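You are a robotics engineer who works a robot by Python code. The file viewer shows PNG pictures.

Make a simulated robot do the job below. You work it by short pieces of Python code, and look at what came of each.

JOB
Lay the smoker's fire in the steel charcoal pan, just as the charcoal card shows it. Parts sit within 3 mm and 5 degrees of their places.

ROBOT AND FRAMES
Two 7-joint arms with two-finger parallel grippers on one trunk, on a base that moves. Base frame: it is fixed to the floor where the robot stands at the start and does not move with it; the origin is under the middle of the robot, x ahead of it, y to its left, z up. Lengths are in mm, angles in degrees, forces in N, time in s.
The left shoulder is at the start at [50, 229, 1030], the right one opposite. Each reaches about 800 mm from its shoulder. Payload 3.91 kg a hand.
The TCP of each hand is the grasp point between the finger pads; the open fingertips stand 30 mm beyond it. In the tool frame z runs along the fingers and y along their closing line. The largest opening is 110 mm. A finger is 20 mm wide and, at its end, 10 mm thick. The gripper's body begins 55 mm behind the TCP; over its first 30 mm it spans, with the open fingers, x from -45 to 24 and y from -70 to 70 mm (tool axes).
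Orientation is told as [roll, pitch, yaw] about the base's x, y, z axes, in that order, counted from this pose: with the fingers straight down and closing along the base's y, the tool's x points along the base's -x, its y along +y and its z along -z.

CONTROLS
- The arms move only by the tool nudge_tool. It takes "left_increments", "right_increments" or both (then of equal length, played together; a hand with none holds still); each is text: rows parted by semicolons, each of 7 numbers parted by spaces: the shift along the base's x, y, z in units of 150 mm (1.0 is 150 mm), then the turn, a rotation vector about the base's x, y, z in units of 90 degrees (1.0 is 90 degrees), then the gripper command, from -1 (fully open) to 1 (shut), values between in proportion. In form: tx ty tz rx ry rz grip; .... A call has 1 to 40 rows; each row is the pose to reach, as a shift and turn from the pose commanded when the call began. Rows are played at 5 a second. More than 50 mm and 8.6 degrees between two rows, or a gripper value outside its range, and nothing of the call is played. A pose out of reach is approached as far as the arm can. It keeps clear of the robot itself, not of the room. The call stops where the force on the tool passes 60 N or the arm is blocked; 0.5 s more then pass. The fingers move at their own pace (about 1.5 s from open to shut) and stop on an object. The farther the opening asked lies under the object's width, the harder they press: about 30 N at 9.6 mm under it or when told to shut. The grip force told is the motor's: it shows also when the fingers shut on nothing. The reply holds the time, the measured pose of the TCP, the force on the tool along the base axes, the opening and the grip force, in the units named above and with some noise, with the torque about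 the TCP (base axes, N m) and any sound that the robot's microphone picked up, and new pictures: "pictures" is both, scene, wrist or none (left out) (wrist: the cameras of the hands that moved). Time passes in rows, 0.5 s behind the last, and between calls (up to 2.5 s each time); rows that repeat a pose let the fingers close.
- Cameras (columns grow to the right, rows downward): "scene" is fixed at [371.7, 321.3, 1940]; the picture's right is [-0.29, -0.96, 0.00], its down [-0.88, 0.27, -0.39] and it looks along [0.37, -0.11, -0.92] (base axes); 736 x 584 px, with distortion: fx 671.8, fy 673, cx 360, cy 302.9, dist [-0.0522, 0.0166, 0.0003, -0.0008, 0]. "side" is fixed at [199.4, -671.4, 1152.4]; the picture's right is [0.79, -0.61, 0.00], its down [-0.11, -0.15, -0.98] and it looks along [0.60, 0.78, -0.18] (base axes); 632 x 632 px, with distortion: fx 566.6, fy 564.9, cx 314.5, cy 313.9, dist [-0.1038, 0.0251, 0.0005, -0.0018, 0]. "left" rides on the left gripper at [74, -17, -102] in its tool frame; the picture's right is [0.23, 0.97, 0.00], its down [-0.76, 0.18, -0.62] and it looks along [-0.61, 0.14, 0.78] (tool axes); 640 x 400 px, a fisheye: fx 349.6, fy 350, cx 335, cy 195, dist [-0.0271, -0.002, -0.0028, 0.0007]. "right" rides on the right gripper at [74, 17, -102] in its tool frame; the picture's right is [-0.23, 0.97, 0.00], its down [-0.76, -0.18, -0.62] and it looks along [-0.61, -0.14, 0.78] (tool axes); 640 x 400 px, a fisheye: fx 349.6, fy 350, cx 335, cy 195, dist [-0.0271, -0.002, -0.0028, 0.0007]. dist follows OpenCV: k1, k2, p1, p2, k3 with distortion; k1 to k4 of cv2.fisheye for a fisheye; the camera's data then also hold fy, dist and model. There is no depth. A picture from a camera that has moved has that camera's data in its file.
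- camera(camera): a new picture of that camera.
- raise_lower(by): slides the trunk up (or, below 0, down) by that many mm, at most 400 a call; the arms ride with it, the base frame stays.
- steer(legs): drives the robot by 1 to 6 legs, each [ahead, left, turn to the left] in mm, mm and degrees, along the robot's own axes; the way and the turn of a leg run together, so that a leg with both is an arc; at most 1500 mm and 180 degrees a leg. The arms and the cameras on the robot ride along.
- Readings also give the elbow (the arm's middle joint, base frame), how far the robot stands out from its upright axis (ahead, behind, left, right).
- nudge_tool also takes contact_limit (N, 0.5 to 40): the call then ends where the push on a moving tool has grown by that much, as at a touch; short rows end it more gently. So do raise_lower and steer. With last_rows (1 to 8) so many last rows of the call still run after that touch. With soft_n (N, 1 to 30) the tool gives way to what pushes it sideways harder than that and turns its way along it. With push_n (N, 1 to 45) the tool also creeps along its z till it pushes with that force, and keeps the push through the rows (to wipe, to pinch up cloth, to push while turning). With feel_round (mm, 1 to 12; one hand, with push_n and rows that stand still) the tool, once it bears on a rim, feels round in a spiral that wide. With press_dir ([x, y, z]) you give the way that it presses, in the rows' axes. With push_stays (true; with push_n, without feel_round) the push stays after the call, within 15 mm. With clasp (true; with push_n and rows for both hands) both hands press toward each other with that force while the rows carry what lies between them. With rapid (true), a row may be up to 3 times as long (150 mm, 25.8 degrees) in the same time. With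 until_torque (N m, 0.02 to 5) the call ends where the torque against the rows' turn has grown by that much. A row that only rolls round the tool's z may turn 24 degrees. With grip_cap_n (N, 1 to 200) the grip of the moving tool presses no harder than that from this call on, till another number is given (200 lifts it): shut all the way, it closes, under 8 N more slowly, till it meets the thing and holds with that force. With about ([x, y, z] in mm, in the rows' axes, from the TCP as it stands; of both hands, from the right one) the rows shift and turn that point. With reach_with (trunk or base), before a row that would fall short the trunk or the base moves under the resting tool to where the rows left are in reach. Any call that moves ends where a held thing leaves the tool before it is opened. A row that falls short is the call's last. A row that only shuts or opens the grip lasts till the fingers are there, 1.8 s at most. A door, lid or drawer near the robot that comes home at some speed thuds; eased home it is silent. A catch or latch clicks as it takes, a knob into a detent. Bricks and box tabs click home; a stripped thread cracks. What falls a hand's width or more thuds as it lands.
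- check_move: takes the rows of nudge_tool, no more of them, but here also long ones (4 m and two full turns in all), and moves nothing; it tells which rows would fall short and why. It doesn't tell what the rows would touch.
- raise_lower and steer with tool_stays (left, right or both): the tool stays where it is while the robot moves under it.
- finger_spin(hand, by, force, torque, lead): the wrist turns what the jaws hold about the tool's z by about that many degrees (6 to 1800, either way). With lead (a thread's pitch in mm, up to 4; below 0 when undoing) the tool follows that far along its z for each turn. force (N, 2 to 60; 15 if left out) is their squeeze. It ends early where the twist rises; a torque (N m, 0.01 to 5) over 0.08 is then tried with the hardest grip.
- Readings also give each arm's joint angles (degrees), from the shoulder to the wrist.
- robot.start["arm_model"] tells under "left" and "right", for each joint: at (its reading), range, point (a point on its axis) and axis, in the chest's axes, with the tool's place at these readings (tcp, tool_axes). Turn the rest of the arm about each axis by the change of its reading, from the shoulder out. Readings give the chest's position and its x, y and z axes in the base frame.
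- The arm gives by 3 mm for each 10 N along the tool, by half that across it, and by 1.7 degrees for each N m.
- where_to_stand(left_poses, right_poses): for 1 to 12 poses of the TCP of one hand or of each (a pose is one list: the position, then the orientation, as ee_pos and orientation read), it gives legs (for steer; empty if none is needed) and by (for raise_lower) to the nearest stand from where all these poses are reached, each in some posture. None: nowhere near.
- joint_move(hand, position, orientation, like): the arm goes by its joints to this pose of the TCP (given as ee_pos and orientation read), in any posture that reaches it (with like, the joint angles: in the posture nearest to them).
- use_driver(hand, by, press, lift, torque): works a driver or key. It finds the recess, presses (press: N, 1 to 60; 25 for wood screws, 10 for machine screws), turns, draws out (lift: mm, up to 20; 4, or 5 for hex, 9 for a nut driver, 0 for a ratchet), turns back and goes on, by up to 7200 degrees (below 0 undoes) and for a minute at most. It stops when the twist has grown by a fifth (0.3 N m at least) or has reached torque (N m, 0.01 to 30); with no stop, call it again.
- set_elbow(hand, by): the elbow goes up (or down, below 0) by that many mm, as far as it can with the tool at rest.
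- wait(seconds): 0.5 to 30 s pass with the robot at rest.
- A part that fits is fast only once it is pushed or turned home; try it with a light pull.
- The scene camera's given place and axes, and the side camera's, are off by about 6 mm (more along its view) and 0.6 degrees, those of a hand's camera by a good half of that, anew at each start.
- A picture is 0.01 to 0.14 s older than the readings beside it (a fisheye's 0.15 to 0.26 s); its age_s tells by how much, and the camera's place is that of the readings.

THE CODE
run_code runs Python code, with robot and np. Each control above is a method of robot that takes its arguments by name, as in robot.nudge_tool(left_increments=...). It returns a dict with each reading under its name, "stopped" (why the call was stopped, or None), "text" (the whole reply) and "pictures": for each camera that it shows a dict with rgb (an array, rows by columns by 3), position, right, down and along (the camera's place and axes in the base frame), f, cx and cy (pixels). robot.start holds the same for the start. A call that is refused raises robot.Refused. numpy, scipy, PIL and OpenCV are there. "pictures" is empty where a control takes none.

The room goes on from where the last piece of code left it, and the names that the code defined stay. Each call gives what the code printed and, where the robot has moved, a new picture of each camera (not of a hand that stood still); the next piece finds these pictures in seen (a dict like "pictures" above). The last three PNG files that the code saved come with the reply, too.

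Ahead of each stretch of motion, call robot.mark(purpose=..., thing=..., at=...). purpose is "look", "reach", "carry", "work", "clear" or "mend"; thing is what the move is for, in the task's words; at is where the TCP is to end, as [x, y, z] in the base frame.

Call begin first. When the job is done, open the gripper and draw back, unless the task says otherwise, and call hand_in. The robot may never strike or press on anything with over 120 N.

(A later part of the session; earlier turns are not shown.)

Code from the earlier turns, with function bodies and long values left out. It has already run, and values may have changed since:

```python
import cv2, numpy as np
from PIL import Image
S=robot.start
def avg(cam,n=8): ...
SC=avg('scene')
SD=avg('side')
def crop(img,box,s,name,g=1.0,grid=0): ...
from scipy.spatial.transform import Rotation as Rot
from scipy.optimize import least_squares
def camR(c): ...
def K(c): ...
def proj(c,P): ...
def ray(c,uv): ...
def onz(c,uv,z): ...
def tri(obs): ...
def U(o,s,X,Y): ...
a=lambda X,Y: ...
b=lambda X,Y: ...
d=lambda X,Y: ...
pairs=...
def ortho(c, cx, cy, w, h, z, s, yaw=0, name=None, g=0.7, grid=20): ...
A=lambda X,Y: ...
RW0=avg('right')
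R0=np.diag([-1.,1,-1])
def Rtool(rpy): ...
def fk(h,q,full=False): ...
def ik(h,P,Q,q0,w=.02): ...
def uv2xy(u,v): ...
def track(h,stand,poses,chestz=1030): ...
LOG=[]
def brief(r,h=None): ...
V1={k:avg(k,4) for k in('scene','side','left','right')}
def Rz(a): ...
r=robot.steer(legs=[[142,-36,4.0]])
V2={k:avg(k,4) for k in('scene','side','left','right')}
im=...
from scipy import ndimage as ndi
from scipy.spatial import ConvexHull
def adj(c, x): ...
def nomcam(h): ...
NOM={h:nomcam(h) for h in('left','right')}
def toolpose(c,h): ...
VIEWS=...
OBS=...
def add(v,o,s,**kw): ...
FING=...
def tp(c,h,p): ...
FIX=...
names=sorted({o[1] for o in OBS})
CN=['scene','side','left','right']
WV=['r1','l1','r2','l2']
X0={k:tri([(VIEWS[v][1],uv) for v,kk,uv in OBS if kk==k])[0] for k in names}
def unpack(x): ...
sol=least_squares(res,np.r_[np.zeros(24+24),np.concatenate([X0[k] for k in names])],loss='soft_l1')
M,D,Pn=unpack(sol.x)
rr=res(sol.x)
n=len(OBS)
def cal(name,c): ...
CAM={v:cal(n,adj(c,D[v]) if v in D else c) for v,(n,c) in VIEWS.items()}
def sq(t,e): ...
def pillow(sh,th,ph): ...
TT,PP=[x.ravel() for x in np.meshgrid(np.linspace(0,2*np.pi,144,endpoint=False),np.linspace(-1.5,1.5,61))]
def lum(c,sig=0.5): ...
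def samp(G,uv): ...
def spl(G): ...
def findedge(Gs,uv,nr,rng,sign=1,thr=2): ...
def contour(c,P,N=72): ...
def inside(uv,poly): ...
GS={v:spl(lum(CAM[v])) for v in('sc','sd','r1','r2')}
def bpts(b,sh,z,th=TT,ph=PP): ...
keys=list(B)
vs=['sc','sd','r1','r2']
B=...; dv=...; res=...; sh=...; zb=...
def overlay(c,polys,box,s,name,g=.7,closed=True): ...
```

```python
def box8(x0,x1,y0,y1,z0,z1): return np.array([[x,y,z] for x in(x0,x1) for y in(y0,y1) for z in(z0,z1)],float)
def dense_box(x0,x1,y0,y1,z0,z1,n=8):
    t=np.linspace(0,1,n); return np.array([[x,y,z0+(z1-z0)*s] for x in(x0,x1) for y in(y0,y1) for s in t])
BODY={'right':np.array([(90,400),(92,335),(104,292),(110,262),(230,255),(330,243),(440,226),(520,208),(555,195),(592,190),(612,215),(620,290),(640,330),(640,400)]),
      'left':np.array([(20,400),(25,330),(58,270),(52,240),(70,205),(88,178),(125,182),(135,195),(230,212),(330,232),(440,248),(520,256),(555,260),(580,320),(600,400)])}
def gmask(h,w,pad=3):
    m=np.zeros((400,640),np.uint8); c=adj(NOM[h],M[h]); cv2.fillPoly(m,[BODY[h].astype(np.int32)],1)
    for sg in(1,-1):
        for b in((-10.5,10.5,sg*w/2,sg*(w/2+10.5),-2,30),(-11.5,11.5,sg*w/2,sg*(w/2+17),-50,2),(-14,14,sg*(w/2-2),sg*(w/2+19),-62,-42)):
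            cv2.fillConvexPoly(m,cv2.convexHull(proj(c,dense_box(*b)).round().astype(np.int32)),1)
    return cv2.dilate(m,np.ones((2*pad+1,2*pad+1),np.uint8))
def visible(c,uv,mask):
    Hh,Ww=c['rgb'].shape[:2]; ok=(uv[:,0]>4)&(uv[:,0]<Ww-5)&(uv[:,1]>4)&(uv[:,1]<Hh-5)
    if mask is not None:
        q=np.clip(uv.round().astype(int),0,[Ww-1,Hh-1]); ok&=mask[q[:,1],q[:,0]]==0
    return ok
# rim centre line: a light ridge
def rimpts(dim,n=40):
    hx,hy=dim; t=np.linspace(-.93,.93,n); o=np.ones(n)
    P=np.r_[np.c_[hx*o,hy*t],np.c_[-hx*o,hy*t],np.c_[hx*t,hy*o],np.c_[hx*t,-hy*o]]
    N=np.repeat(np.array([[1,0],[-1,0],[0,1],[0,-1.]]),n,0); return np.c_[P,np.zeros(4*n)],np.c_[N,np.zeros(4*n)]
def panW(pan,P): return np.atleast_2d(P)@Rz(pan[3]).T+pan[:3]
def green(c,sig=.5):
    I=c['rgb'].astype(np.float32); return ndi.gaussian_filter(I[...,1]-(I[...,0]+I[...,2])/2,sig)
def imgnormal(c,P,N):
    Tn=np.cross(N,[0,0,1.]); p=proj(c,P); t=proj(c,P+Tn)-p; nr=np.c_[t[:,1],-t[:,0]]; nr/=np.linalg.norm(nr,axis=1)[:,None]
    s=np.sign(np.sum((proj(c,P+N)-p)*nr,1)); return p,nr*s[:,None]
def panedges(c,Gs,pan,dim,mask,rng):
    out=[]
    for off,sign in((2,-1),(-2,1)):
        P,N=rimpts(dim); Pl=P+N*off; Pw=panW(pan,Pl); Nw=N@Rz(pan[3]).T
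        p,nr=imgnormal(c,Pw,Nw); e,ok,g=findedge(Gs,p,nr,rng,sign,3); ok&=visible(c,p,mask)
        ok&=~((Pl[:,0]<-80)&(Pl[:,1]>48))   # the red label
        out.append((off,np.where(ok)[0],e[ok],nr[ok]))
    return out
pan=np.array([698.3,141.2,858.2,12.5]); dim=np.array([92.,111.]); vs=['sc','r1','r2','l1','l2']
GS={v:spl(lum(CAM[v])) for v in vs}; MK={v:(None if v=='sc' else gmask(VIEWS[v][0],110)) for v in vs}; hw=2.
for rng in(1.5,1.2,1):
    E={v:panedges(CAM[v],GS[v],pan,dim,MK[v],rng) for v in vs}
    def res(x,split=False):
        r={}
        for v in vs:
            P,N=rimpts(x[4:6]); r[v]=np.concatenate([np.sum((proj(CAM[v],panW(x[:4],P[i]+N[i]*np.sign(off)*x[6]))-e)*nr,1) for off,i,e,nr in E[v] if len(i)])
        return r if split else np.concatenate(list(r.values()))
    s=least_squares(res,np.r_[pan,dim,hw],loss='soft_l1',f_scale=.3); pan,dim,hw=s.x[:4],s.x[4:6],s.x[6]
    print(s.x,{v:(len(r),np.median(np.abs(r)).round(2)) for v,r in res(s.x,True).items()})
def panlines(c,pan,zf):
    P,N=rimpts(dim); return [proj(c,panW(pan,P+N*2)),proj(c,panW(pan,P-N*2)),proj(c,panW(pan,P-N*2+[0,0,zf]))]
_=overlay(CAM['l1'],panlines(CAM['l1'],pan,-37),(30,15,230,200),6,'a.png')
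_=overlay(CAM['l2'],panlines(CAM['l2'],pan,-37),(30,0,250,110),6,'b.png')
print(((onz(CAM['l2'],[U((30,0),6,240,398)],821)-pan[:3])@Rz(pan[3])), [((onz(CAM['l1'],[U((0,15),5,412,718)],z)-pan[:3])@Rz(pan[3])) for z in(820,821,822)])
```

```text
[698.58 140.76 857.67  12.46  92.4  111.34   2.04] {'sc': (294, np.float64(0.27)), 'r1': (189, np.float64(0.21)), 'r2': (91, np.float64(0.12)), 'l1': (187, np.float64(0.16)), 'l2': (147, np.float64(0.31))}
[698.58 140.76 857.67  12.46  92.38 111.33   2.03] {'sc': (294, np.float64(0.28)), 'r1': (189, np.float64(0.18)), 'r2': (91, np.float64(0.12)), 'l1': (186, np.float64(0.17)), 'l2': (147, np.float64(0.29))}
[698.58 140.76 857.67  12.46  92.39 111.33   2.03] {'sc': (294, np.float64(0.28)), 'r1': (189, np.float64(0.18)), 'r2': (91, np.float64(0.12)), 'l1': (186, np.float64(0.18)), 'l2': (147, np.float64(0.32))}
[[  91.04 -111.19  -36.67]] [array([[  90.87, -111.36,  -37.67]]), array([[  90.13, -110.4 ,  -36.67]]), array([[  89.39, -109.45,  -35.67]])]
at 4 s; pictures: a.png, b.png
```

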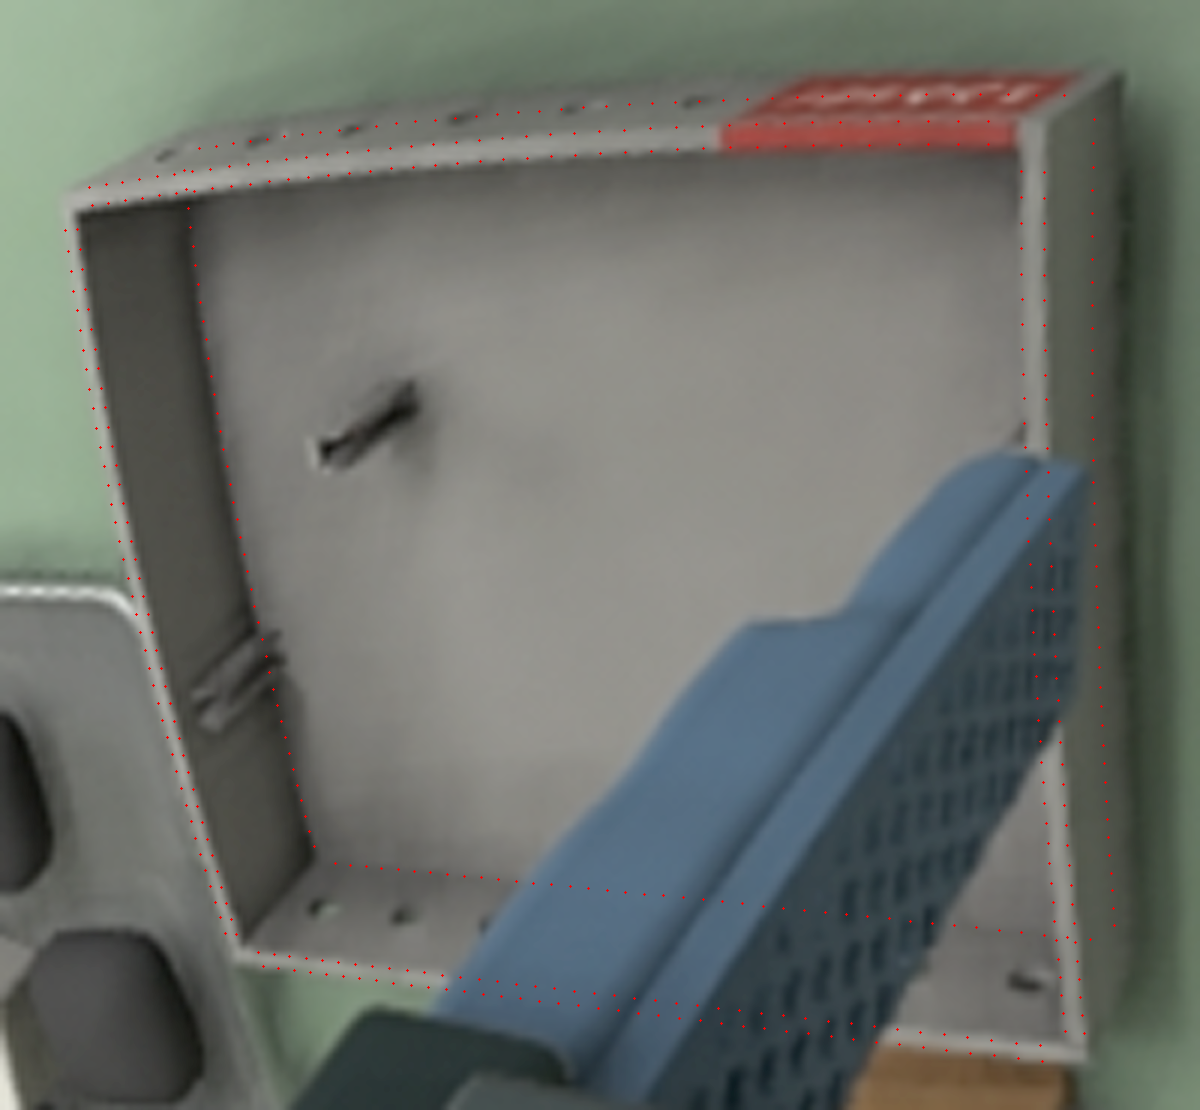

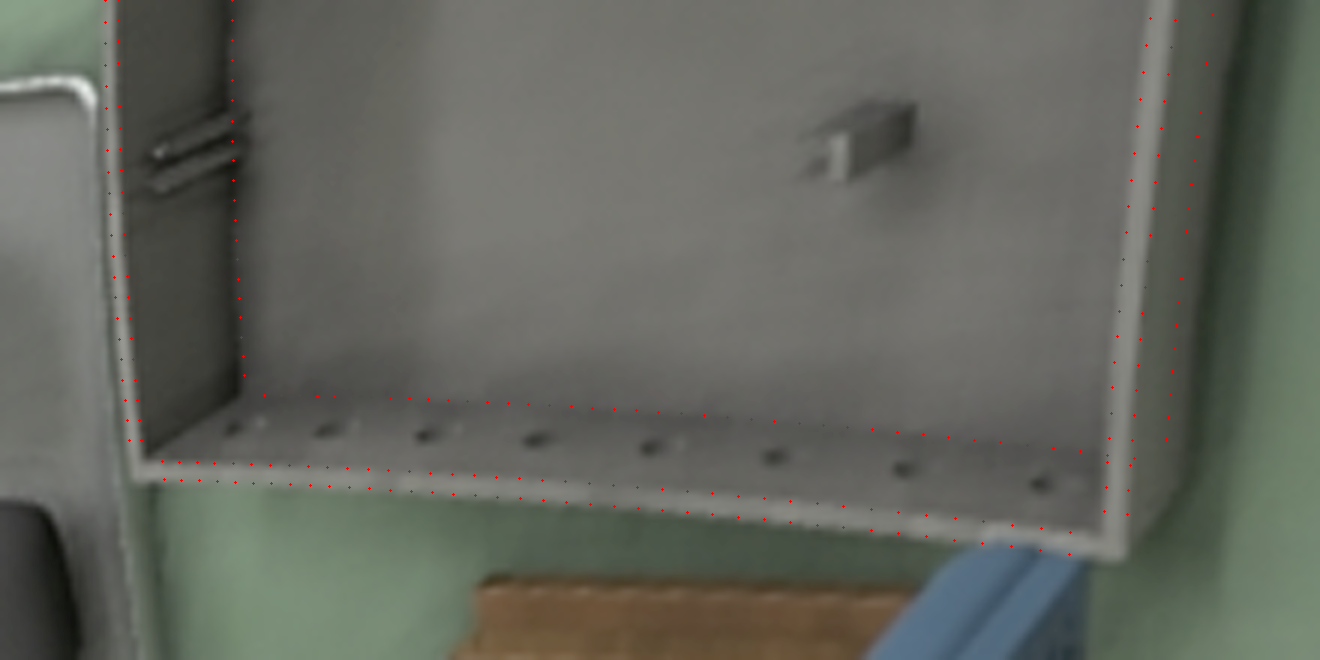

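```python
CMD={}
for h in('left','right'):
    P,Q=toolpose(V2[h],h); P=(P+np.array(V2['r'][h+'_ee_pos']))/2
    CMD[h]=np.r_[P,11.3,110.]
print(CMD)
def plan(s0,wps,acc=700.):
    # wps: (state[x,y,z,yaw,opening], speed on the way to it, blend radius at it)
    Pt=[np.array(s0,float)]+[np.array(w[0],float) for w in wps]; V=[w[1] for w in wps]; Rr=[0]+[w[2] for w in wps]; Rr[-1]=0
    L=[max(np.linalg.norm((Pt[i+1]-Pt[i])[:3]),1e-6) for i in range(len(wps))]
    pts=[Pt[0]];vs=[];stop=[]
    for i in range(len(wps)):
        f1=min(Rr[i+1]/L[i],.5 if Rr[i]>0 else .95); a=pts[-1]; b=Pt[i+1]+(Pt[i]-Pt[i+1])*f1
        for t in np.linspace(0,1,41)[1:]: pts.append(a+(b-a)*t); vs.append(V[i])
        if Rr[i+1]>0:
            f2=min(Rr[i+1]/L[i+1],.5 if Rr[i+2]>0 else .95); c_=Pt[i+1]+(Pt[i+2]-Pt[i+1])*f2
            for t in np.linspace(0,1,21)[1:]: pts.append((1-t)**2*b+2*t*(1-t)*Pt[i+1]+t*t*c_); vs.append(V[i]*(1-t)+V[i+1]*t)
        else: stop.append(len(pts)-1)
    pts=np.array(pts);d=np.diff(pts,axis=0);vs=np.array(vs,float)
    ds=np.maximum.reduce([np.linalg.norm(d[:,:3],axis=1),np.abs(d[:,3])*vs/41,np.abs(d[:,4])*vs/65])+1e-9
    v=np.r_[8,np.minimum(vs[:-1],vs[1:]),8.]
    for k in stop: v[k]=8
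    for i in range(len(ds)): v[i+1]=min(v[i+1],np.sqrt(v[i]**2+2*acc*ds[i]))
    for i in range(len(ds))[::-1]: v[i]=min(v[i],np.sqrt(v[i+1]**2+2*acc*ds[i]))
    t=np.r_[0,np.cumsum(2*ds/(v[1:]+v[:-1]))]; n=max(1,int(np.ceil(t[-1]/.2)))
    ts=np.linspace(0,t[-1],n+1)[1:]
    return np.array([np.interp(ts,t,pts[:,k]) for k in range(5)]).T
def rowtxt(h,rows):
    s0=CMD[h]; return '; '.join('%.5f %.5f %.5f 0 0 %.5f %.4f'%(*((r[:3]-s0[:3])/150),(r[3]-s0[3])/90,np.clip(1-r[4]/55,-1,1)) for r in rows)
def chk(h,rows): return robot.check_move(**{h+'_increments':rowtxt(h,rows)})['text']
HIST=[]
def play(h,rows,**kw):
    global r
    rows=np.array(rows)
    r=robot.nudge_tool(**{h+'_increments':rowtxt(h,rows)},**kw); LOG.append(r)
    CMD[h]=rows[-1].copy()
    c=robot.camera(camera=h)['pictures'][h]; P,Q=toolpose(c,h); e=Rot.from_matrix(Q@R0.T).as_euler('xyz',degrees=True)
    HIST.append((h,CMD[h].copy(),P,e,np.array(r[h+'_ee_pos']),np.array(r[h+'_joint angles'])))
    print('rows',len(rows),'stopped',r['stopped'],'t',r['time_s'],'| cmd',CMD[h],'| read-cmd',np.array(r[h+'_ee_pos'])-CMD[h][:3],'cam-cmd',P-CMD[h][:3],'rpy',e,'| w',r[h+'_grip_width'],'gf',r[h+'_finger_force'],'F',r[h+'_ft_force'])
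    extra=[l for l in r['text'].split('\n') if l.split(':')[0] not in S and not l.startswith(('left_','right_'))]
    if extra: print('   TEXT',extra)
    if r['stopped']: raise RuntimeError('stopped: '+str(r['stopped']))
    return r
LI=np.r_[np.mean([Pn[q][:2] for q in('L_FL','L_FR','L_NR','L_NL')],0),-1.2]; print(LI)
rows=plan(CMD['right'],[([LI[0],LI[1],990,LI[2],54],220,70),([LI[0],LI[1],900,LI[2],54],180,0)])
print(rows); print(chk('right',rows))
```

```text
{'left': array([ 673.67,  357.25, 1068.07,   11.3 ,  110.  ]), 'right': array([ 812.14,  -20.7 , 1161.36,   11.3 ,  110.  ])}
[899.01 -87.13  -1.2 ]
[[ 817.94  -25.14 1149.92   10.47  106.26]
 [ 833.33  -36.91 1119.55    8.25   96.34]
 [ 850.8   -50.26 1085.11    5.74   85.08]
 [ 868.26  -63.61 1050.67    3.23   73.83]
 [ 883.19  -75.03 1015.95    1.08   64.2 ]
 [ 892.98  -82.51  980.65   -0.33   57.89]
 [ 897.95  -86.31  945.84   -1.05   54.69]
 [ 899.01  -87.13  913.56   -1.2    54.  ]
 [ 899.01  -87.13  900.     -1.2    54.  ]]
every row is in reach
at 4 s; pictures: scene, side
```

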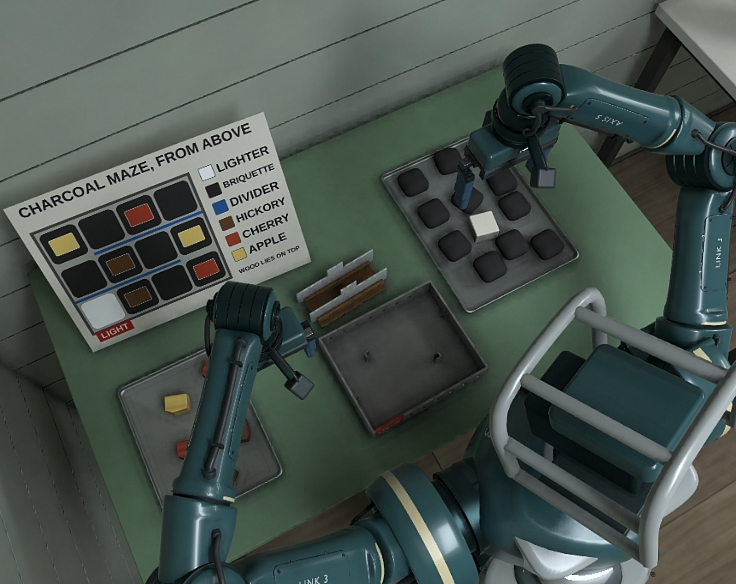

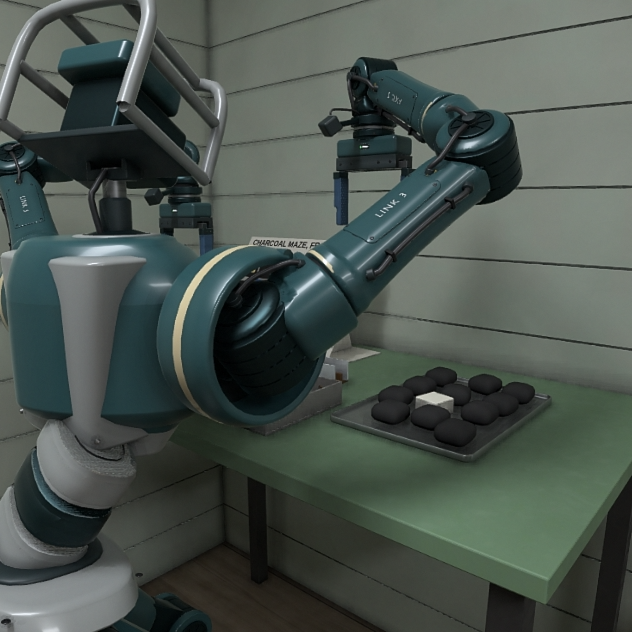

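```python
robot.mark(purpose='reach',thing='lighter',at=[899,-87,868])
play('right',rows); print(r['text'])
V3={k:avg(k,4) for k in('scene','side','right')}; V3['r']=r
c=cal('right',V3['right'])
_=overlay(c,[contour(c,bpts(B[k],sh,zb))[3] for k in keys]+[proj(c,[Pn[q] for q in('L_FL','L_FR','L_NR','L_NL')])],(0,0,640,300),2.2,'a.png')
```

```text
rows 9 stopped None t 6.7 | cmd [899.01 -87.13 900.    -1.2   54.  ] | read-cmd [ 2.69 -0.37 -0.7 ] cam-cmd [ 2.46  0.06 -0.68] rpy [-0.24  0.04 -1.12] | w 54.4 gf 0.1 F [0.6, -0.8, -0.3]
   TEXT ["right joints allow a turn about the tool's z of: [300.0, -60.0]"]
time_s: 6.7
left_ee_pos: [673.9, 356.8, 1068.2]
left_orientation: [-0.1, 0.0, 11.4]
left_ft_force: [0.4, 0.0, 0.8]
left_torque: [0.02, 0.01, 0.02]
left_grip_width: 109.9
left_finger_force: 0.3
left_joint angles: [-7.5, 130.2, 32.3, 112.5, 134.8, -91.6, 37.7]
left_elbow: [401.1, 480.4, 1235.1]
right_ee_pos: [901.7, -87.5, 899.3]
right_orientation: [-0.3, 0.1, -1.0]
right_ft_force: [0.6, -0.8, -0.3]
right_torque: [-0.06, -0.03, 0.02]
right_grip_width: 54.4
right_finger_force: 0.1
right_joint angles: [112.8, 41.1, -110.3, 97.9, -73.8, 83.3, -114.9]
right_elbow: [755.3, -346.1, 1122.0]
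right joints allow a turn about the tool's z of: [300.0, -60.0]
trunk travel left (down, up): [-250.0, 253.0]
robot x, y, heading: [395.9, 8.4, 11.7]
stands out: [523.0, 295.0, 534.0, 489.0]
chest position: [397.9, 8.8, 1031.1]
chest axes: [[0.9806, 0.1962, 0.0], [-0.1962, 0.9806, 0.0], [0.0, 0.0, 1.0]]
at 7 s; pictures: scene, right, side, a.png
```

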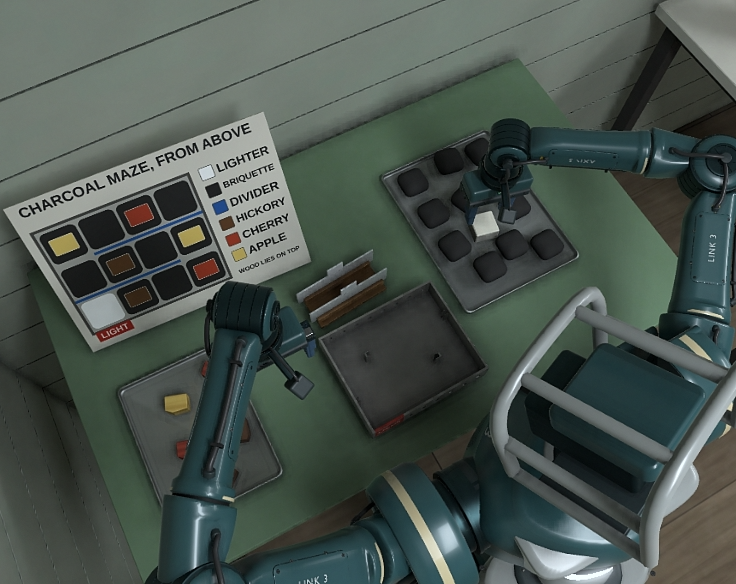

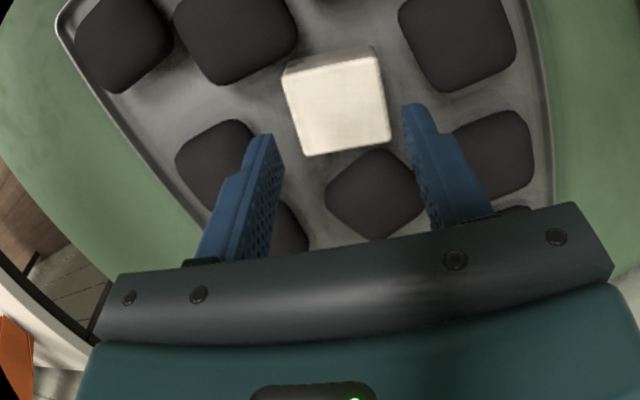

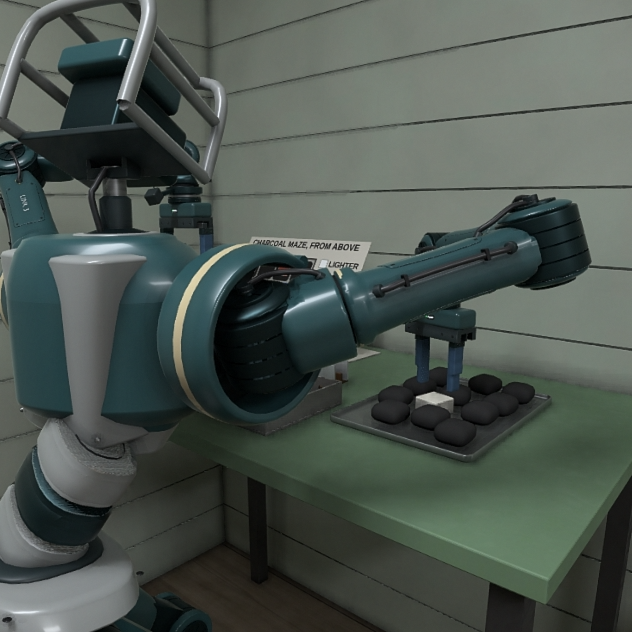

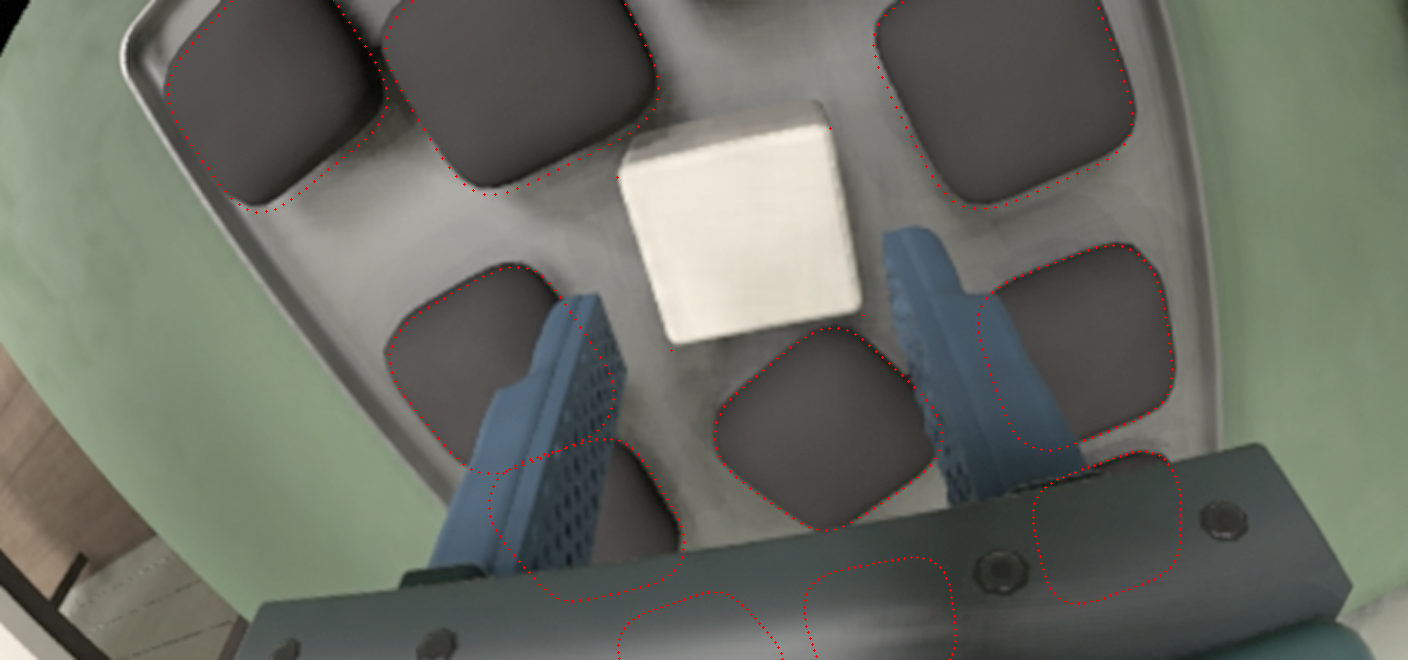

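```python
def tile(c,boxes,s,name,g=.6):
    ims=[]
    for (x0,y0,x1,y1) in boxes:
        im=cv2.resize(c['rgb'][y0:y1,x0:x1],None,fx=s,fy=s,interpolation=cv2.INTER_CUBIC); ims.append((255*(im/255.)**g).astype(np.uint8))
    Image.fromarray(np.hstack(ims)).save(name)
tile(V3['right'],[(220,120,300,200),(385,90,465,170)],9,'a.png')
tile(V2['right'],[(170,135,250,215),(450,80,530,160)],9,'b.png')
cm=adj(NOM['right'],M['right'])
for w in(54.4,110.2):
    print(w,proj(cm,[[10,-w/2,30],[-10,-w/2,30],[10,w/2,30],[-10,w/2,30],[10,w/2+10,30]]))
```

```text
54.4 [[272.47 131.74]
 [286.35 169.33]
 [399.44 105.63]
 [405.43 146.49]
 [422.98 101.63]]
110.2 [[215.36 146.01]
 [231.74 180.84]
 [463.68  95.34]
 [465.51 136.15]
 [485.29  92.34]]
at 7 s; pictures: a.png, b.png
```

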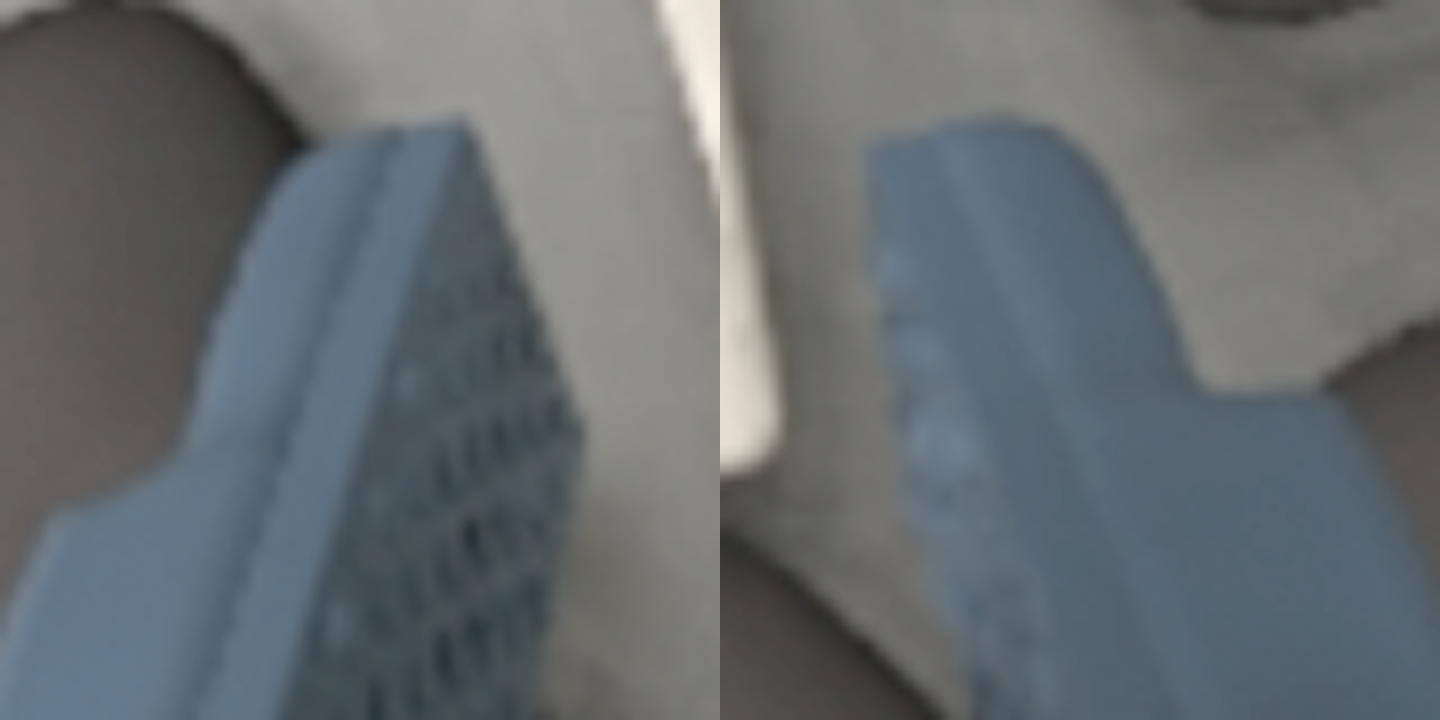

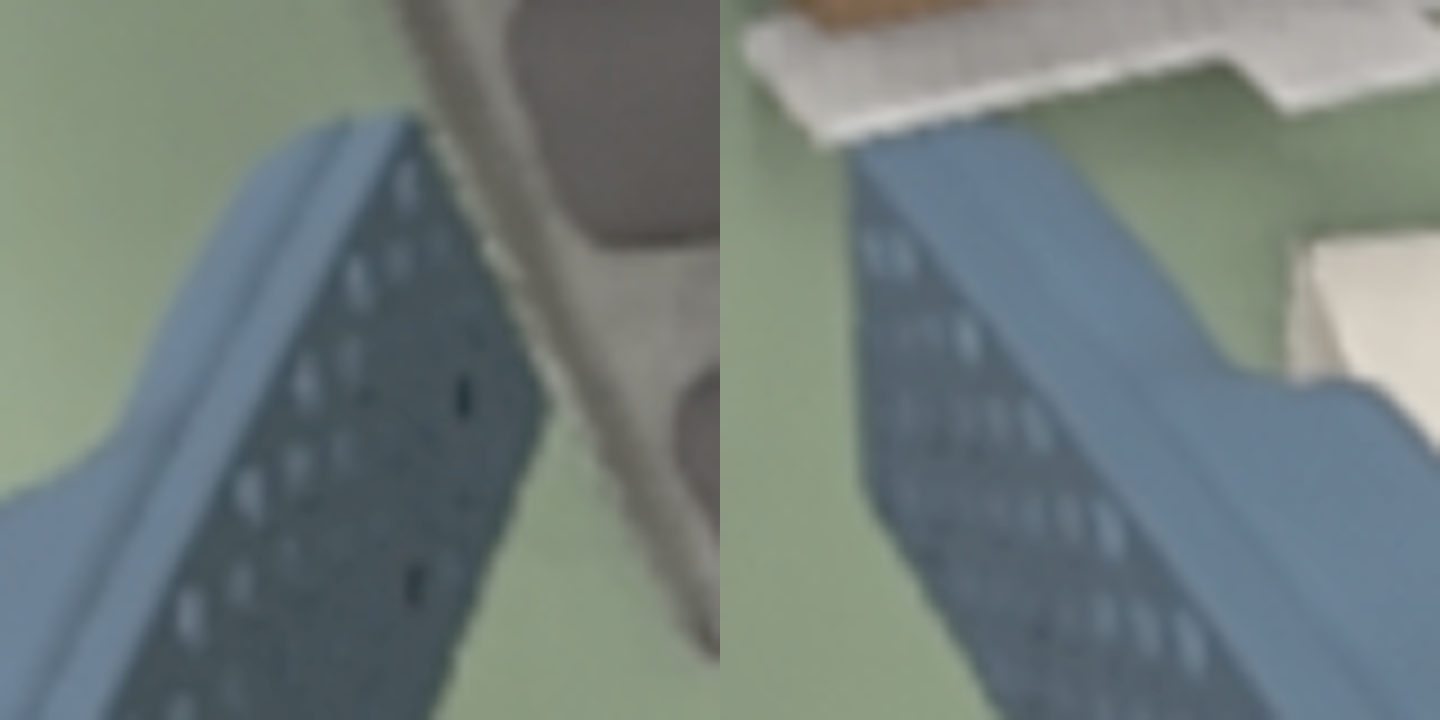

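```python
SH=np.array([26.04,16.4,4.6,2.48]); BP=pillow(SH,TT,PP)
FING=[f for f in FING if f[0]=='left']+[('right',[10,-27.2,30],np.array([271.4,132.3])),('right',[-10,-27.2,30],np.array([284.6,167.8])),('right',[10,27.2,30],np.array([400.7,105.2])),
('right',[10,-55.1,30],np.array([215.9,147.1])),('right',[-10,-55.1,30],np.array([230.7,179.5])),('right',[10,55.1,30],np.array([463.7,96.2])),('right',[-10,55.1,30],np.array([465.2,133.9]))]
VIEWS['r3']=('right',V3['right']); D['r3']=np.zeros(6); WID={'r1':110,'r2':110,'l1':110,'l2':110,'r3':54.4}
SEES={'sc':keys+['pan'],'sd':keys[:],'r1':keys+['pan'],'r2':keys+['pan'],'r3':['k','j','h','g','e','d'],'l1':['pan'],'l2':['pan']}
OCC={v:[np.r_[[Pn[q] for q in('L_FL','L_FR','L_NR','L_NL')],[Pn[q]-[0,0,27] for q in('L_FL','L_FR','L_NR','L_NL')]]] for v in SEES}
XM={}
OBJ={k:np.r_[B[k][:2],zb,B[k][2]] for k in keys}; fp=np.array([0.,10.])
def camv(v): 
    n,c=VIEWS[v]; return cal(n,adj(c,D[v]) if v in D else c)
def hull(c,P): return cv2.convexHull(proj(c,P).astype(np.float32))[:,0]
def place(o,P): return np.atleast_2d(P)@Rz(o[3]).T+o[:3]
def bedges(c,Gs,o,others,mask,rng,thr=3,N=72):
    i1,i2,f,p,nr=contour(c,place(o,BP),N); e,ok,g=findedge(Gs,p,nr,rng,1,thr); ok&=visible(c,p,mask)
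    for q in others: ok&=inside(p,q)<-2
    return (BP[i1]*(1-f[:,None])+BP[i2]*f[:,None])[ok],e[ok],nr[ok]
def bundle(rngs=(3,1.5,1.2),verbose=True):
    global M,D,OBJ,pan,dim,Pn,fp
    ks=list(OBJ); wv=list(D); nP=len(names)
    G={v:spl(lum(VIEWS[v][1])) for v in SEES}; MKs={v:(gmask(VIEWS[v][0],WID[v]) if v in WID else None) for v in SEES}
    for v in XM: MKs[v]=XM[v] if MKs[v] is None else MKs[v]|XM[v]
    for rng in rngs:
        E={}
        for v,ob in SEES.items():
            c=camv(v); cons={k:contour(c,place(OBJ[k],BP))[3] for k in ob if k!='pan'}; oc=[hull(c,q) for q in OCC.get(v,[])]; E[v]=[]
            for k in cons:
                P,e,nr=bedges(c,G[v],OBJ[k],[cons[q] for q in cons if q!=k]+oc,MKs[v],rng,N=48)
                if len(P)>4: E[v].append((k,P,e,nr))
            if 'pan' in ob:
                for off,i,e,nr in panedges(c,G[v],pan,dim,MKs[v],min(rng,2)):
                    if len(i): E[v].append(('pan',(off,i),e,nr))
        def un(x):
            M={c:x[6*i:6*i+6] for i,c in enumerate(CN)};o=24
            D={v:x[o+6*i:o+6*i+6] for i,v in enumerate(wv)};o+=6*len(wv)
            O={k:x[o+4*i:o+4*i+4] for i,k in enumerate(ks)};o+=4*len(ks)
            return M,D,O,x[o:o+4],x[o+4:o+6],x[o+6:o+8],x[o+8:o+10],x[o+10:].reshape(-1,3)
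        def res(x,split=False):
            M,D,O,pan,dim,fp,zz,PN=un(x); r={}; PR,NR=rimpts(dim)
            for v,(n,c) in VIEWS.items():
                c=adj(adj(c,D[v]) if v in D else c,M[n]); rr=[]
                if E.get(v):
                    P=np.concatenate([panW(pan,PR[p[1]]+NR[p[1]]*p[0]) if k=='pan' else place(O[k],p) for k,p,e,nr in E[v]])
                    e=np.concatenate([q[2] for q in E[v]]);nr=np.concatenate([q[3] for q in E[v]])
                    r[v]=np.sum((proj(c,P)-e)*nr,1)/.6
                ob=[(names.index(k),uv) for vv,k,uv in OBS if vv==v]
                if ob: r[v+'p']=(proj(c,PN[[q[0] for q in ob]])-[q[1] for q in ob]).ravel()/.6
                ob=[(P,uv) for vv,P,uv in FIX if vv==v]
                if ob: r[v+'x']=(proj(c,[q[0] for q in ob])-[q[1] for q in ob]).ravel()/1.
            for h in('left','right'):
                F=[f for f in FING if f[0]==h]; P=np.array([[np.sign(f[1][0])*fp[1],f[1][1]+np.sign(f[1][1])*fp[0],30] for f in F])
                r[h]=(proj(adj(NOM[h],M[h]),P)-[f[2] for f in F]).ravel()/.4
            pr=[M[c]/np.array([3.5,3.5,6,.35,.35,.35])/(1 if c in('scene','side') else .55) for c in CN]+[D[v]/np.array([.4,.4,.4,.05,.05,.05]) for v in wv]
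            pr.append(np.array([(O[k][2]-zz[0 if len(k)==1 else 1])/.15 for k in ks])); pr.append([(fp[0])/.7,(fp[1]-10)/.7,(zz[1]-pan[2]+20)/3])
            r['prior']=np.concatenate(pr)
            return r if split else np.concatenate(list(r.values()))
        x0=np.r_[np.concatenate([M[c] for c in CN]),np.concatenate([D[v] for v in wv]),np.concatenate([OBJ[k] for k in ks]),pan,dim,fp,OBJ['a'][2],pan[2]-20,np.concatenate([Pn[k] for k in names])]
        s=least_squares(res,x0,loss='soft_l1',f_scale=1.,max_nfev=12)
        M,D,OBJ,pan,dim,fp,zz,PN=un(s.x); Pn=dict(zip(names,PN))
    if verbose:
        print(M);print({v:D[v][:3] for v in D});print('pan',pan,dim,'finger',fp,'z',zz)
        print({k:(len(q),round(float(np.median(np.abs(q))),2)) for k,q in res(s.x,True).items()})
import time;t0=time.time();bundle();print(time.time()-t0)
print(OBJ);print({k:Pn[k] for k in names if k[0]=='L'})
c=camv('r3')
_=overlay(c,[contour(c,place(OBJ[k],BP))[3] for k in keys]+[proj(c,[Pn[q] for q in('L_FL','L_FR','L_NR','L_NL')])],(40,0,560,260),2.7,'a.png')
```

```text
{'scene': array([-0.64,  0.4 , -4.87,  0.21,  0.31,  0.09]), 'side': array([ 0.51, -0.34, -1.07,  0.13, -0.06,  0.18]), 'left': array([ 0.89,  4.35, -2.58, -0.11,  0.07,  0.12]), 'right': array([-1.58,  3.1 ,  0.36,  0.26, -0.16, -0.1 ])}
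{'r1': array([ 0.09,  0.01, -0.2 ]), 'l1': array([ 0.11, -0.02,  0.02]), 'r2': array([ 0.04, -0.01, -0.39]), 'l2': array([ 0.13, -0.04,  0.  ]), 'r3': array([-0.45,  0.17,  2.47])}
pan [697.41 140.71 859.33  12.41] [ 92.28 111.31] finger [1.04 9.51] z [836.93 839.33]
{'sc': (786, 0.16), 'scp': (48, 0.4), 'scx': (6, 0.61), 'sd': (241, 0.18), 'sdp': (34, 0.26), 'sdx': (8, 0.3), 'r1': (561, 0.18), 'r1p': (20, 0.32), 'l1': (187, 0.17), 'l1p': (30, 0.42), 'r2': (598, 0.18), 'r2p': (28, 0.43), 'l2': (147, 0.17), 'l2p': (26, 0.3), 'r3': (168, 0.33), 'left': (8, 0.22), 'right': (14, 0.58), 'prior': (68, 0.24)}
40.85539507865906
{'a': array([1028.25,    7.92,  836.92,   10.02]), 'b': array([1054.73,  -75.64,  836.91,    0.98]), 'c': array([1057.7 , -143.93,  836.92,   15.5 ]), 'd': array([951.53,  -6.94, 836.95,  12.6 ]), 'e': array([963.29, -80.01, 836.98,  31.52]), 'f': array([ 980.75, -158.82,  836.88,    6.82]), 'g': array([ 922.11, -161.76,  836.95,   11.33]), 'h': array([874.47, -21.65, 836.98,  16.13]), 'i': array([814.99, -68.91, 836.9 ,  11.12]), 'j': array([ 845.65, -125.1 ,  836.9 ,    9.96]), 'k': array([ 826.93, -188.41,  836.92,   12.95])}
{'L_FL': array([920.66, -65.44, 848.86]), 'L_FR': array([ 919.12, -111.18,  849.14]), 'L_NL': array([875.95, -64.49, 847.07]), 'L_NR': array([ 875.31, -109.99,  847.93])}
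at 7 s; pictures: a.png
```

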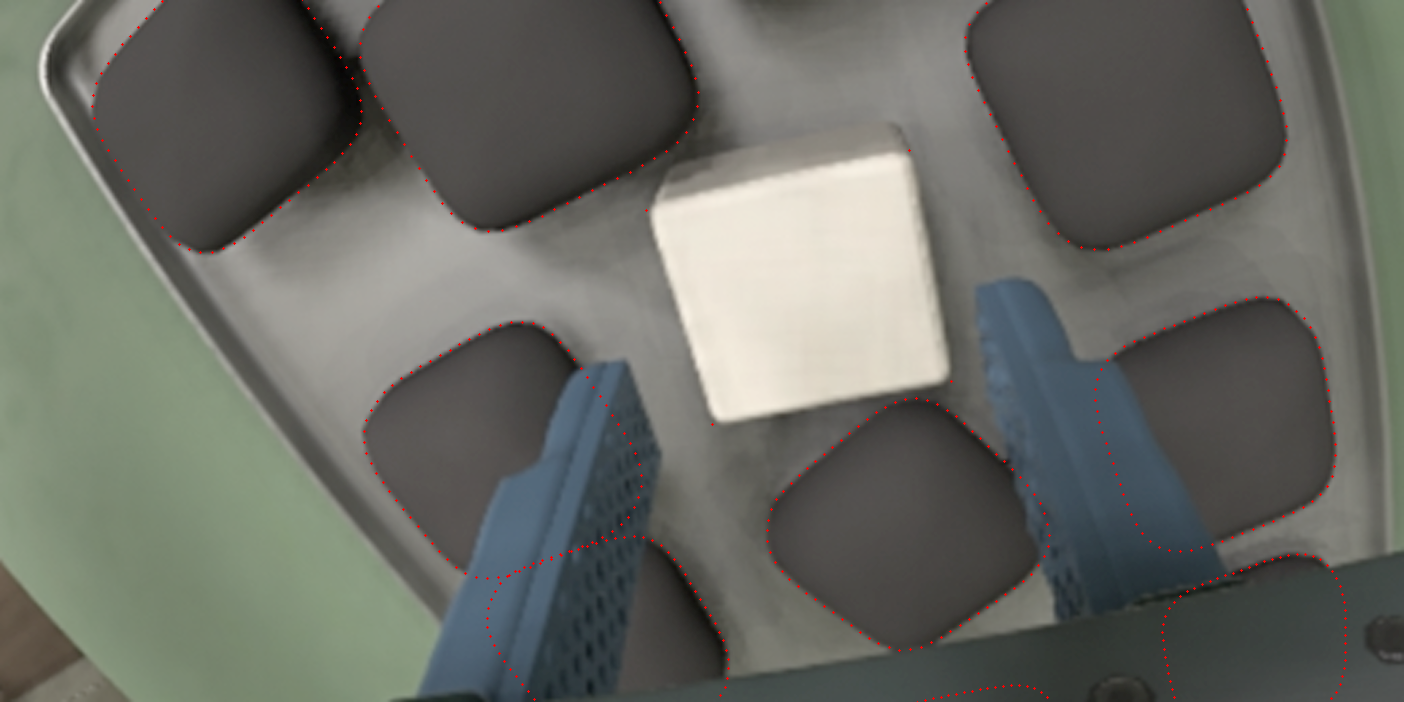

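```python
FS={c:0. for c in CN}
def calm(c,m,fs):
    d=adj(c,m); d['f']=c['f']*(1+fs/100); d['fy']=c['fy']*(1+fs/100); return d
def cal(name,c): return calm(c,M[name],FS[name])
def bundle(rngs=(1.5,1.2),verbose=True,freeshape=True,fprior=.5):
    global M,D,OBJ,pan,dim,Pn,fp,FS,SH,BP,ZZ
    ks=list(OBJ); wv=list(D); nP=len(names)
    G={v:spl(lum(VIEWS[v][1])) for v in SEES}; MKs={v:(gmask(VIEWS[v][0],WID[v]) if v in WID else None) for v in SEES}
    for v in XM: MKs[v]=XM[v] if MKs[v] is None else MKs[v]|XM[v]
    OI={v:([names.index(k) for vv,k,uv in OBS if vv==v],np.array([uv for vv,k,uv in OBS if vv==v])) for v in VIEWS}
    for rng in rngs:
        E={};EP={}
        for v,ob in SEES.items():
            c=camv(v); cons={k:contour(c,place(OBJ[k],BP))[3] for k in ob if k!='pan'}; oc=[hull(c,q) for q in OCC.get(v,[])]; L=[]
            for k in cons:
                P,e,nr=bedges(c,G[v],OBJ[k],[cons[q] for q in cons if q!=k]+oc,MKs[v],rng,N=48)
                if len(P)>4: L.append((np.full(len(P),ks.index(k)),P,e,nr))
            if L: E[v]=[np.concatenate([q[i] for q in L]) for i in range(4)]
            if 'pan' in ob:
                L=[(np.full(len(i),off),i,e,nr) for off,i,e,nr in panedges(c,G[v],pan,dim,MKs[v],min(rng,2)) if len(i)]
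                if L: EP[v]=[np.concatenate([q[i] for q in L]) for i in range(4)]
        def un(x):
            M={c:x[6*i:6*i+6] for i,c in enumerate(CN)};o=24
            D={v:x[o+6*i:o+6*i+6] for i,v in enumerate(wv)};o+=6*len(wv)
            O=x[o:o+4*len(ks)].reshape(-1,4);o+=4*len(ks)
            return M,D,O,x[o:o+4],x[o+4:o+6],x[o+6:o+8],x[o+8:o+10],dict(zip(CN,x[o+10:o+14])),x[o+14:o+16],dict(zip(CN,x[o+16:o+20])),x[o+20:].reshape(-1,3)
        isp=np.array([0 if len(k)==1 else 1 for k in ks])
        def res(x,split=False):
            M,D,O,pan,dim,fp,zz,FS,sc_,EB,PN=un(x); r={}; PR,NR=rimpts(dim); S3=np.array([sc_[0]/SH[0],sc_[0]/SH[0],sc_[1]/SH[1]])
            co,si=np.cos(np.radians(O[:,3])),np.sin(np.radians(O[:,3]))
            for v,(n,c) in VIEWS.items():
                c=calm(adj(c,D[v]) if v in D else c,M[n],FS[n])
                if v in E:
                    i,P,e,nr=E[v]; P=P*S3; P=np.c_[co[i]*P[:,0]-si[i]*P[:,1],si[i]*P[:,0]+co[i]*P[:,1],P[:,2]]+O[i,:3]
                    r[v]=(np.sum((proj(c,P)-e)*nr,1)+EB[n])/.6
                if v in EP:
                    off,i,e,nr=EP[v]; r[v+'P']=np.sum((proj(c,panW(pan,PR[i]+NR[i]*off[:,None]))-e)*nr,1)/.6
                if len(OI[v][0]): r[v+'p']=(proj(c,PN[OI[v][0]])-OI[v][1]).ravel()/.6
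                ob=[(P,uv) for vv,P,uv in FIX if vv==v]
                if ob: r[v+'x']=(proj(c,[q[0] for q in ob])-[q[1] for q in ob]).ravel()/1.
            for h in('left','right'):
                F=[f for f in FING if f[0]==h]; P=np.array([[np.sign(f[1][0])*fp[1],f[1][1]+np.sign(f[1][1])*fp[0],30] for f in F])
                r[h]=(proj(calm(NOM[h],M[h],FS[h]),P)-[f[2] for f in F]).ravel()/.4
            pr=[M[c]/np.array([3.5,3.5,6,.35,.35,.35])/(1 if c in('scene','side') else .55) for c in CN]+[D[v]/np.array([.4,.4,.4,.05,.05,.05]) for v in wv]
            pr.append((O[:,2]-zz[isp])/.15); pr.append([(fp[0])/.7,(fp[1]-10)/.7,(zz[1]-pan[2]+20)/3]); pr.append([FS[c]/fprior for c in CN]); pr.append((sc_-SH[:2])/(1 if freeshape else .01)); pr.append([EB[c]/.3 for c in CN])
            r['prior']=np.concatenate(pr)
            return r if split else np.concatenate(list(r.values()))
        x=np.r_[np.concatenate([M[c] for c in CN]),np.concatenate([D[v] for v in wv]),np.concatenate([OBJ[k] for k in ks]),pan,dim,fp,OBJ['a'][2],pan[2]-20,[FS[c] for c in CN],SH[:2],np.zeros(4),np.concatenate([Pn[k] for k in names])]
        r0=res(x); J=np.array([(res(x+1e-3*np.eye(len(x))[i])-r0)/1e-3 for i in range(len(x))]).T; npri=len(res(x,True)['prior'])
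        for it in range(6):
            r0=res(x); w=(1+r0**2)**-.5; w[-npri:]=1; x=x-np.linalg.solve((J.T*w)@J+1e-6*np.eye(len(x)),(J.T*w)@r0)
        M,D,O,pan,dim,fp,ZZ,FS,sc_,EB,PN=un(x); Pn=dict(zip(names,PN)); OBJ=dict(zip(ks,O)); st={k:(len(q),round(float(np.median(np.abs(q))),2)) for k,q in res(x,True).items()}
        SH=np.r_[sc_,SH[2:]]; BP=pillow(SH,TT,PP)
    if verbose:
        print(M);print({v:D[v][:3] for v in D});print('pan',pan,dim,'finger',fp,'z',ZZ,'shape',SH,'f%',np.array(list(FS.values())),'bias',np.array(list(EB.values())));print(st)
t0=time.time();bundle();print(time.time()-t0)
print(OBJ);print({k:Pn[k] for k in names if k[0]=='L'})
```

```text
{'scene': array([-0.02, -0.51, -2.67,  0.17,  0.29,  0.11]), 'side': array([-0.68,  0.43,  1.15,  0.25, -0.03,  0.16]), 'left': array([ 1.05,  4.21, -1.99, -0.13,  0.02,  0.09]), 'right': array([-1.63,  2.88,  1.53,  0.23, -0.13, -0.08])}
{'r1': array([ 0.26, -0.01,  0.1 ]), 'l1': array([-0.12,  0.05, -0.01]), 'r2': array([ 0.11, -0.22, -0.39]), 'l2': array([-0.02, -0.06, -0.12]), 'r3': array([-0.24,  0.2 ,  0.41])}
pan [697.08 140.76 860.57  12.4 ] [ 92.08 111.12] finger [0.87 9.47] z [838.64 840.57] shape [25.91 16.72  4.6   2.48] f% [-0.1  -0.03 -0.11 -0.31] bias [ 0.01  0.07  0.   -0.07]
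{'sc': (492, 0.17), 'scP': (294, 0.16), 'scp': (48, 0.43), 'scx': (6, 0.68), 'sd': (237, 0.22), 'sdp': (34, 0.31), 'sdx': (8, 0.22), 'r1': (373, 0.24), 'r1P': (189, 0.17), 'r1p': (20, 0.33), 'l1P': (188, 0.17), 'l1p': (30, 0.38), 'r2': (507, 0.26), 'r2P': (91, 0.18), 'r2p': (28, 0.38), 'l2P': (147, 0.17), 'l2p': (26, 0.33), 'r3': (167, 0.3), 'left': (8, 0.26), 'right': (14, 0.58), 'prior': (78, 0.23)}
5.460932731628418
{'a': array([1026.82,    8.27,  838.63,    9.9 ]), 'b': array([1053.14,  -75.08,  838.64,    1.04]), 'c': array([1056.  , -143.07,  838.62,   15.28]), 'd': array([950.32,  -6.52, 838.64,  12.47]), 'e': array([961.96, -79.41, 838.69,  31.49]), 'f': array([ 979.29, -157.87,  838.63,    6.91]), 'g': array([ 920.81, -160.81,  838.66,   11.23]), 'h': array([873.51, -21.25, 838.66,  16.17]), 'i': array([814.21, -68.28, 838.64,  11.08]), 'j': array([ 844.75, -124.2 ,  838.64,    9.81]), 'k': array([ 826.  , -187.32,  838.6 ,   12.81])}
{'L_FL': array([919.49, -64.84, 850.6 ]), 'L_FR': array([ 917.93, -110.42,  850.86]), 'L_NL': array([874.92, -63.9 , 848.79]), 'L_NR': array([ 874.27, -109.24,  849.58])}
at 7 s; pictures: none, as the robot has not moved
```

```python
ims=[ortho(camv(v),670,500,220,290,844,2.2,grid=20)[1] for v in('sc','l1','l2')]
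Image.fromarray(np.hstack(ims)).save('a.png')
crop(SD['rgb'],(85,335,235,385),10,'b.png',.7,10)
print({k:Pn[k] for k in names if k[0] in 'wnf'})
```

```text
{'fTL': array([851.8 , 286.82, 866.8 ]), 'fTR': array([897.33, 132.18, 867.8 ]), 'ftabL': array([870.12, 224.73, 888.15]), 'ftabR': array([879.77, 194.  , 888.27]), 'nTL': array([809.45, 274.68, 866.69]), 'nTR': array([854.83, 119.45, 867.52]), 'ntabL': array([828.36, 212.65, 887.64]), 'ntabR': array([837.22, 181.7 , 888.9 ]), 'w1': array([546.47, 576.57, 847.22]), 'w2': array([572.24, 576.31, 845.29]), 'w3': array([608.96, 474.38, 847.91]), 'w4': array([583.85, 500.63, 846.57]), 'w5': array([674.72, 425.79, 843.23]), 'w6': array([675.48, 449.6 , 844.6 ]), 'w7': array([786.9 , 466.61, 846.36])}
at 7 s; pictures: a.png, b.png
```

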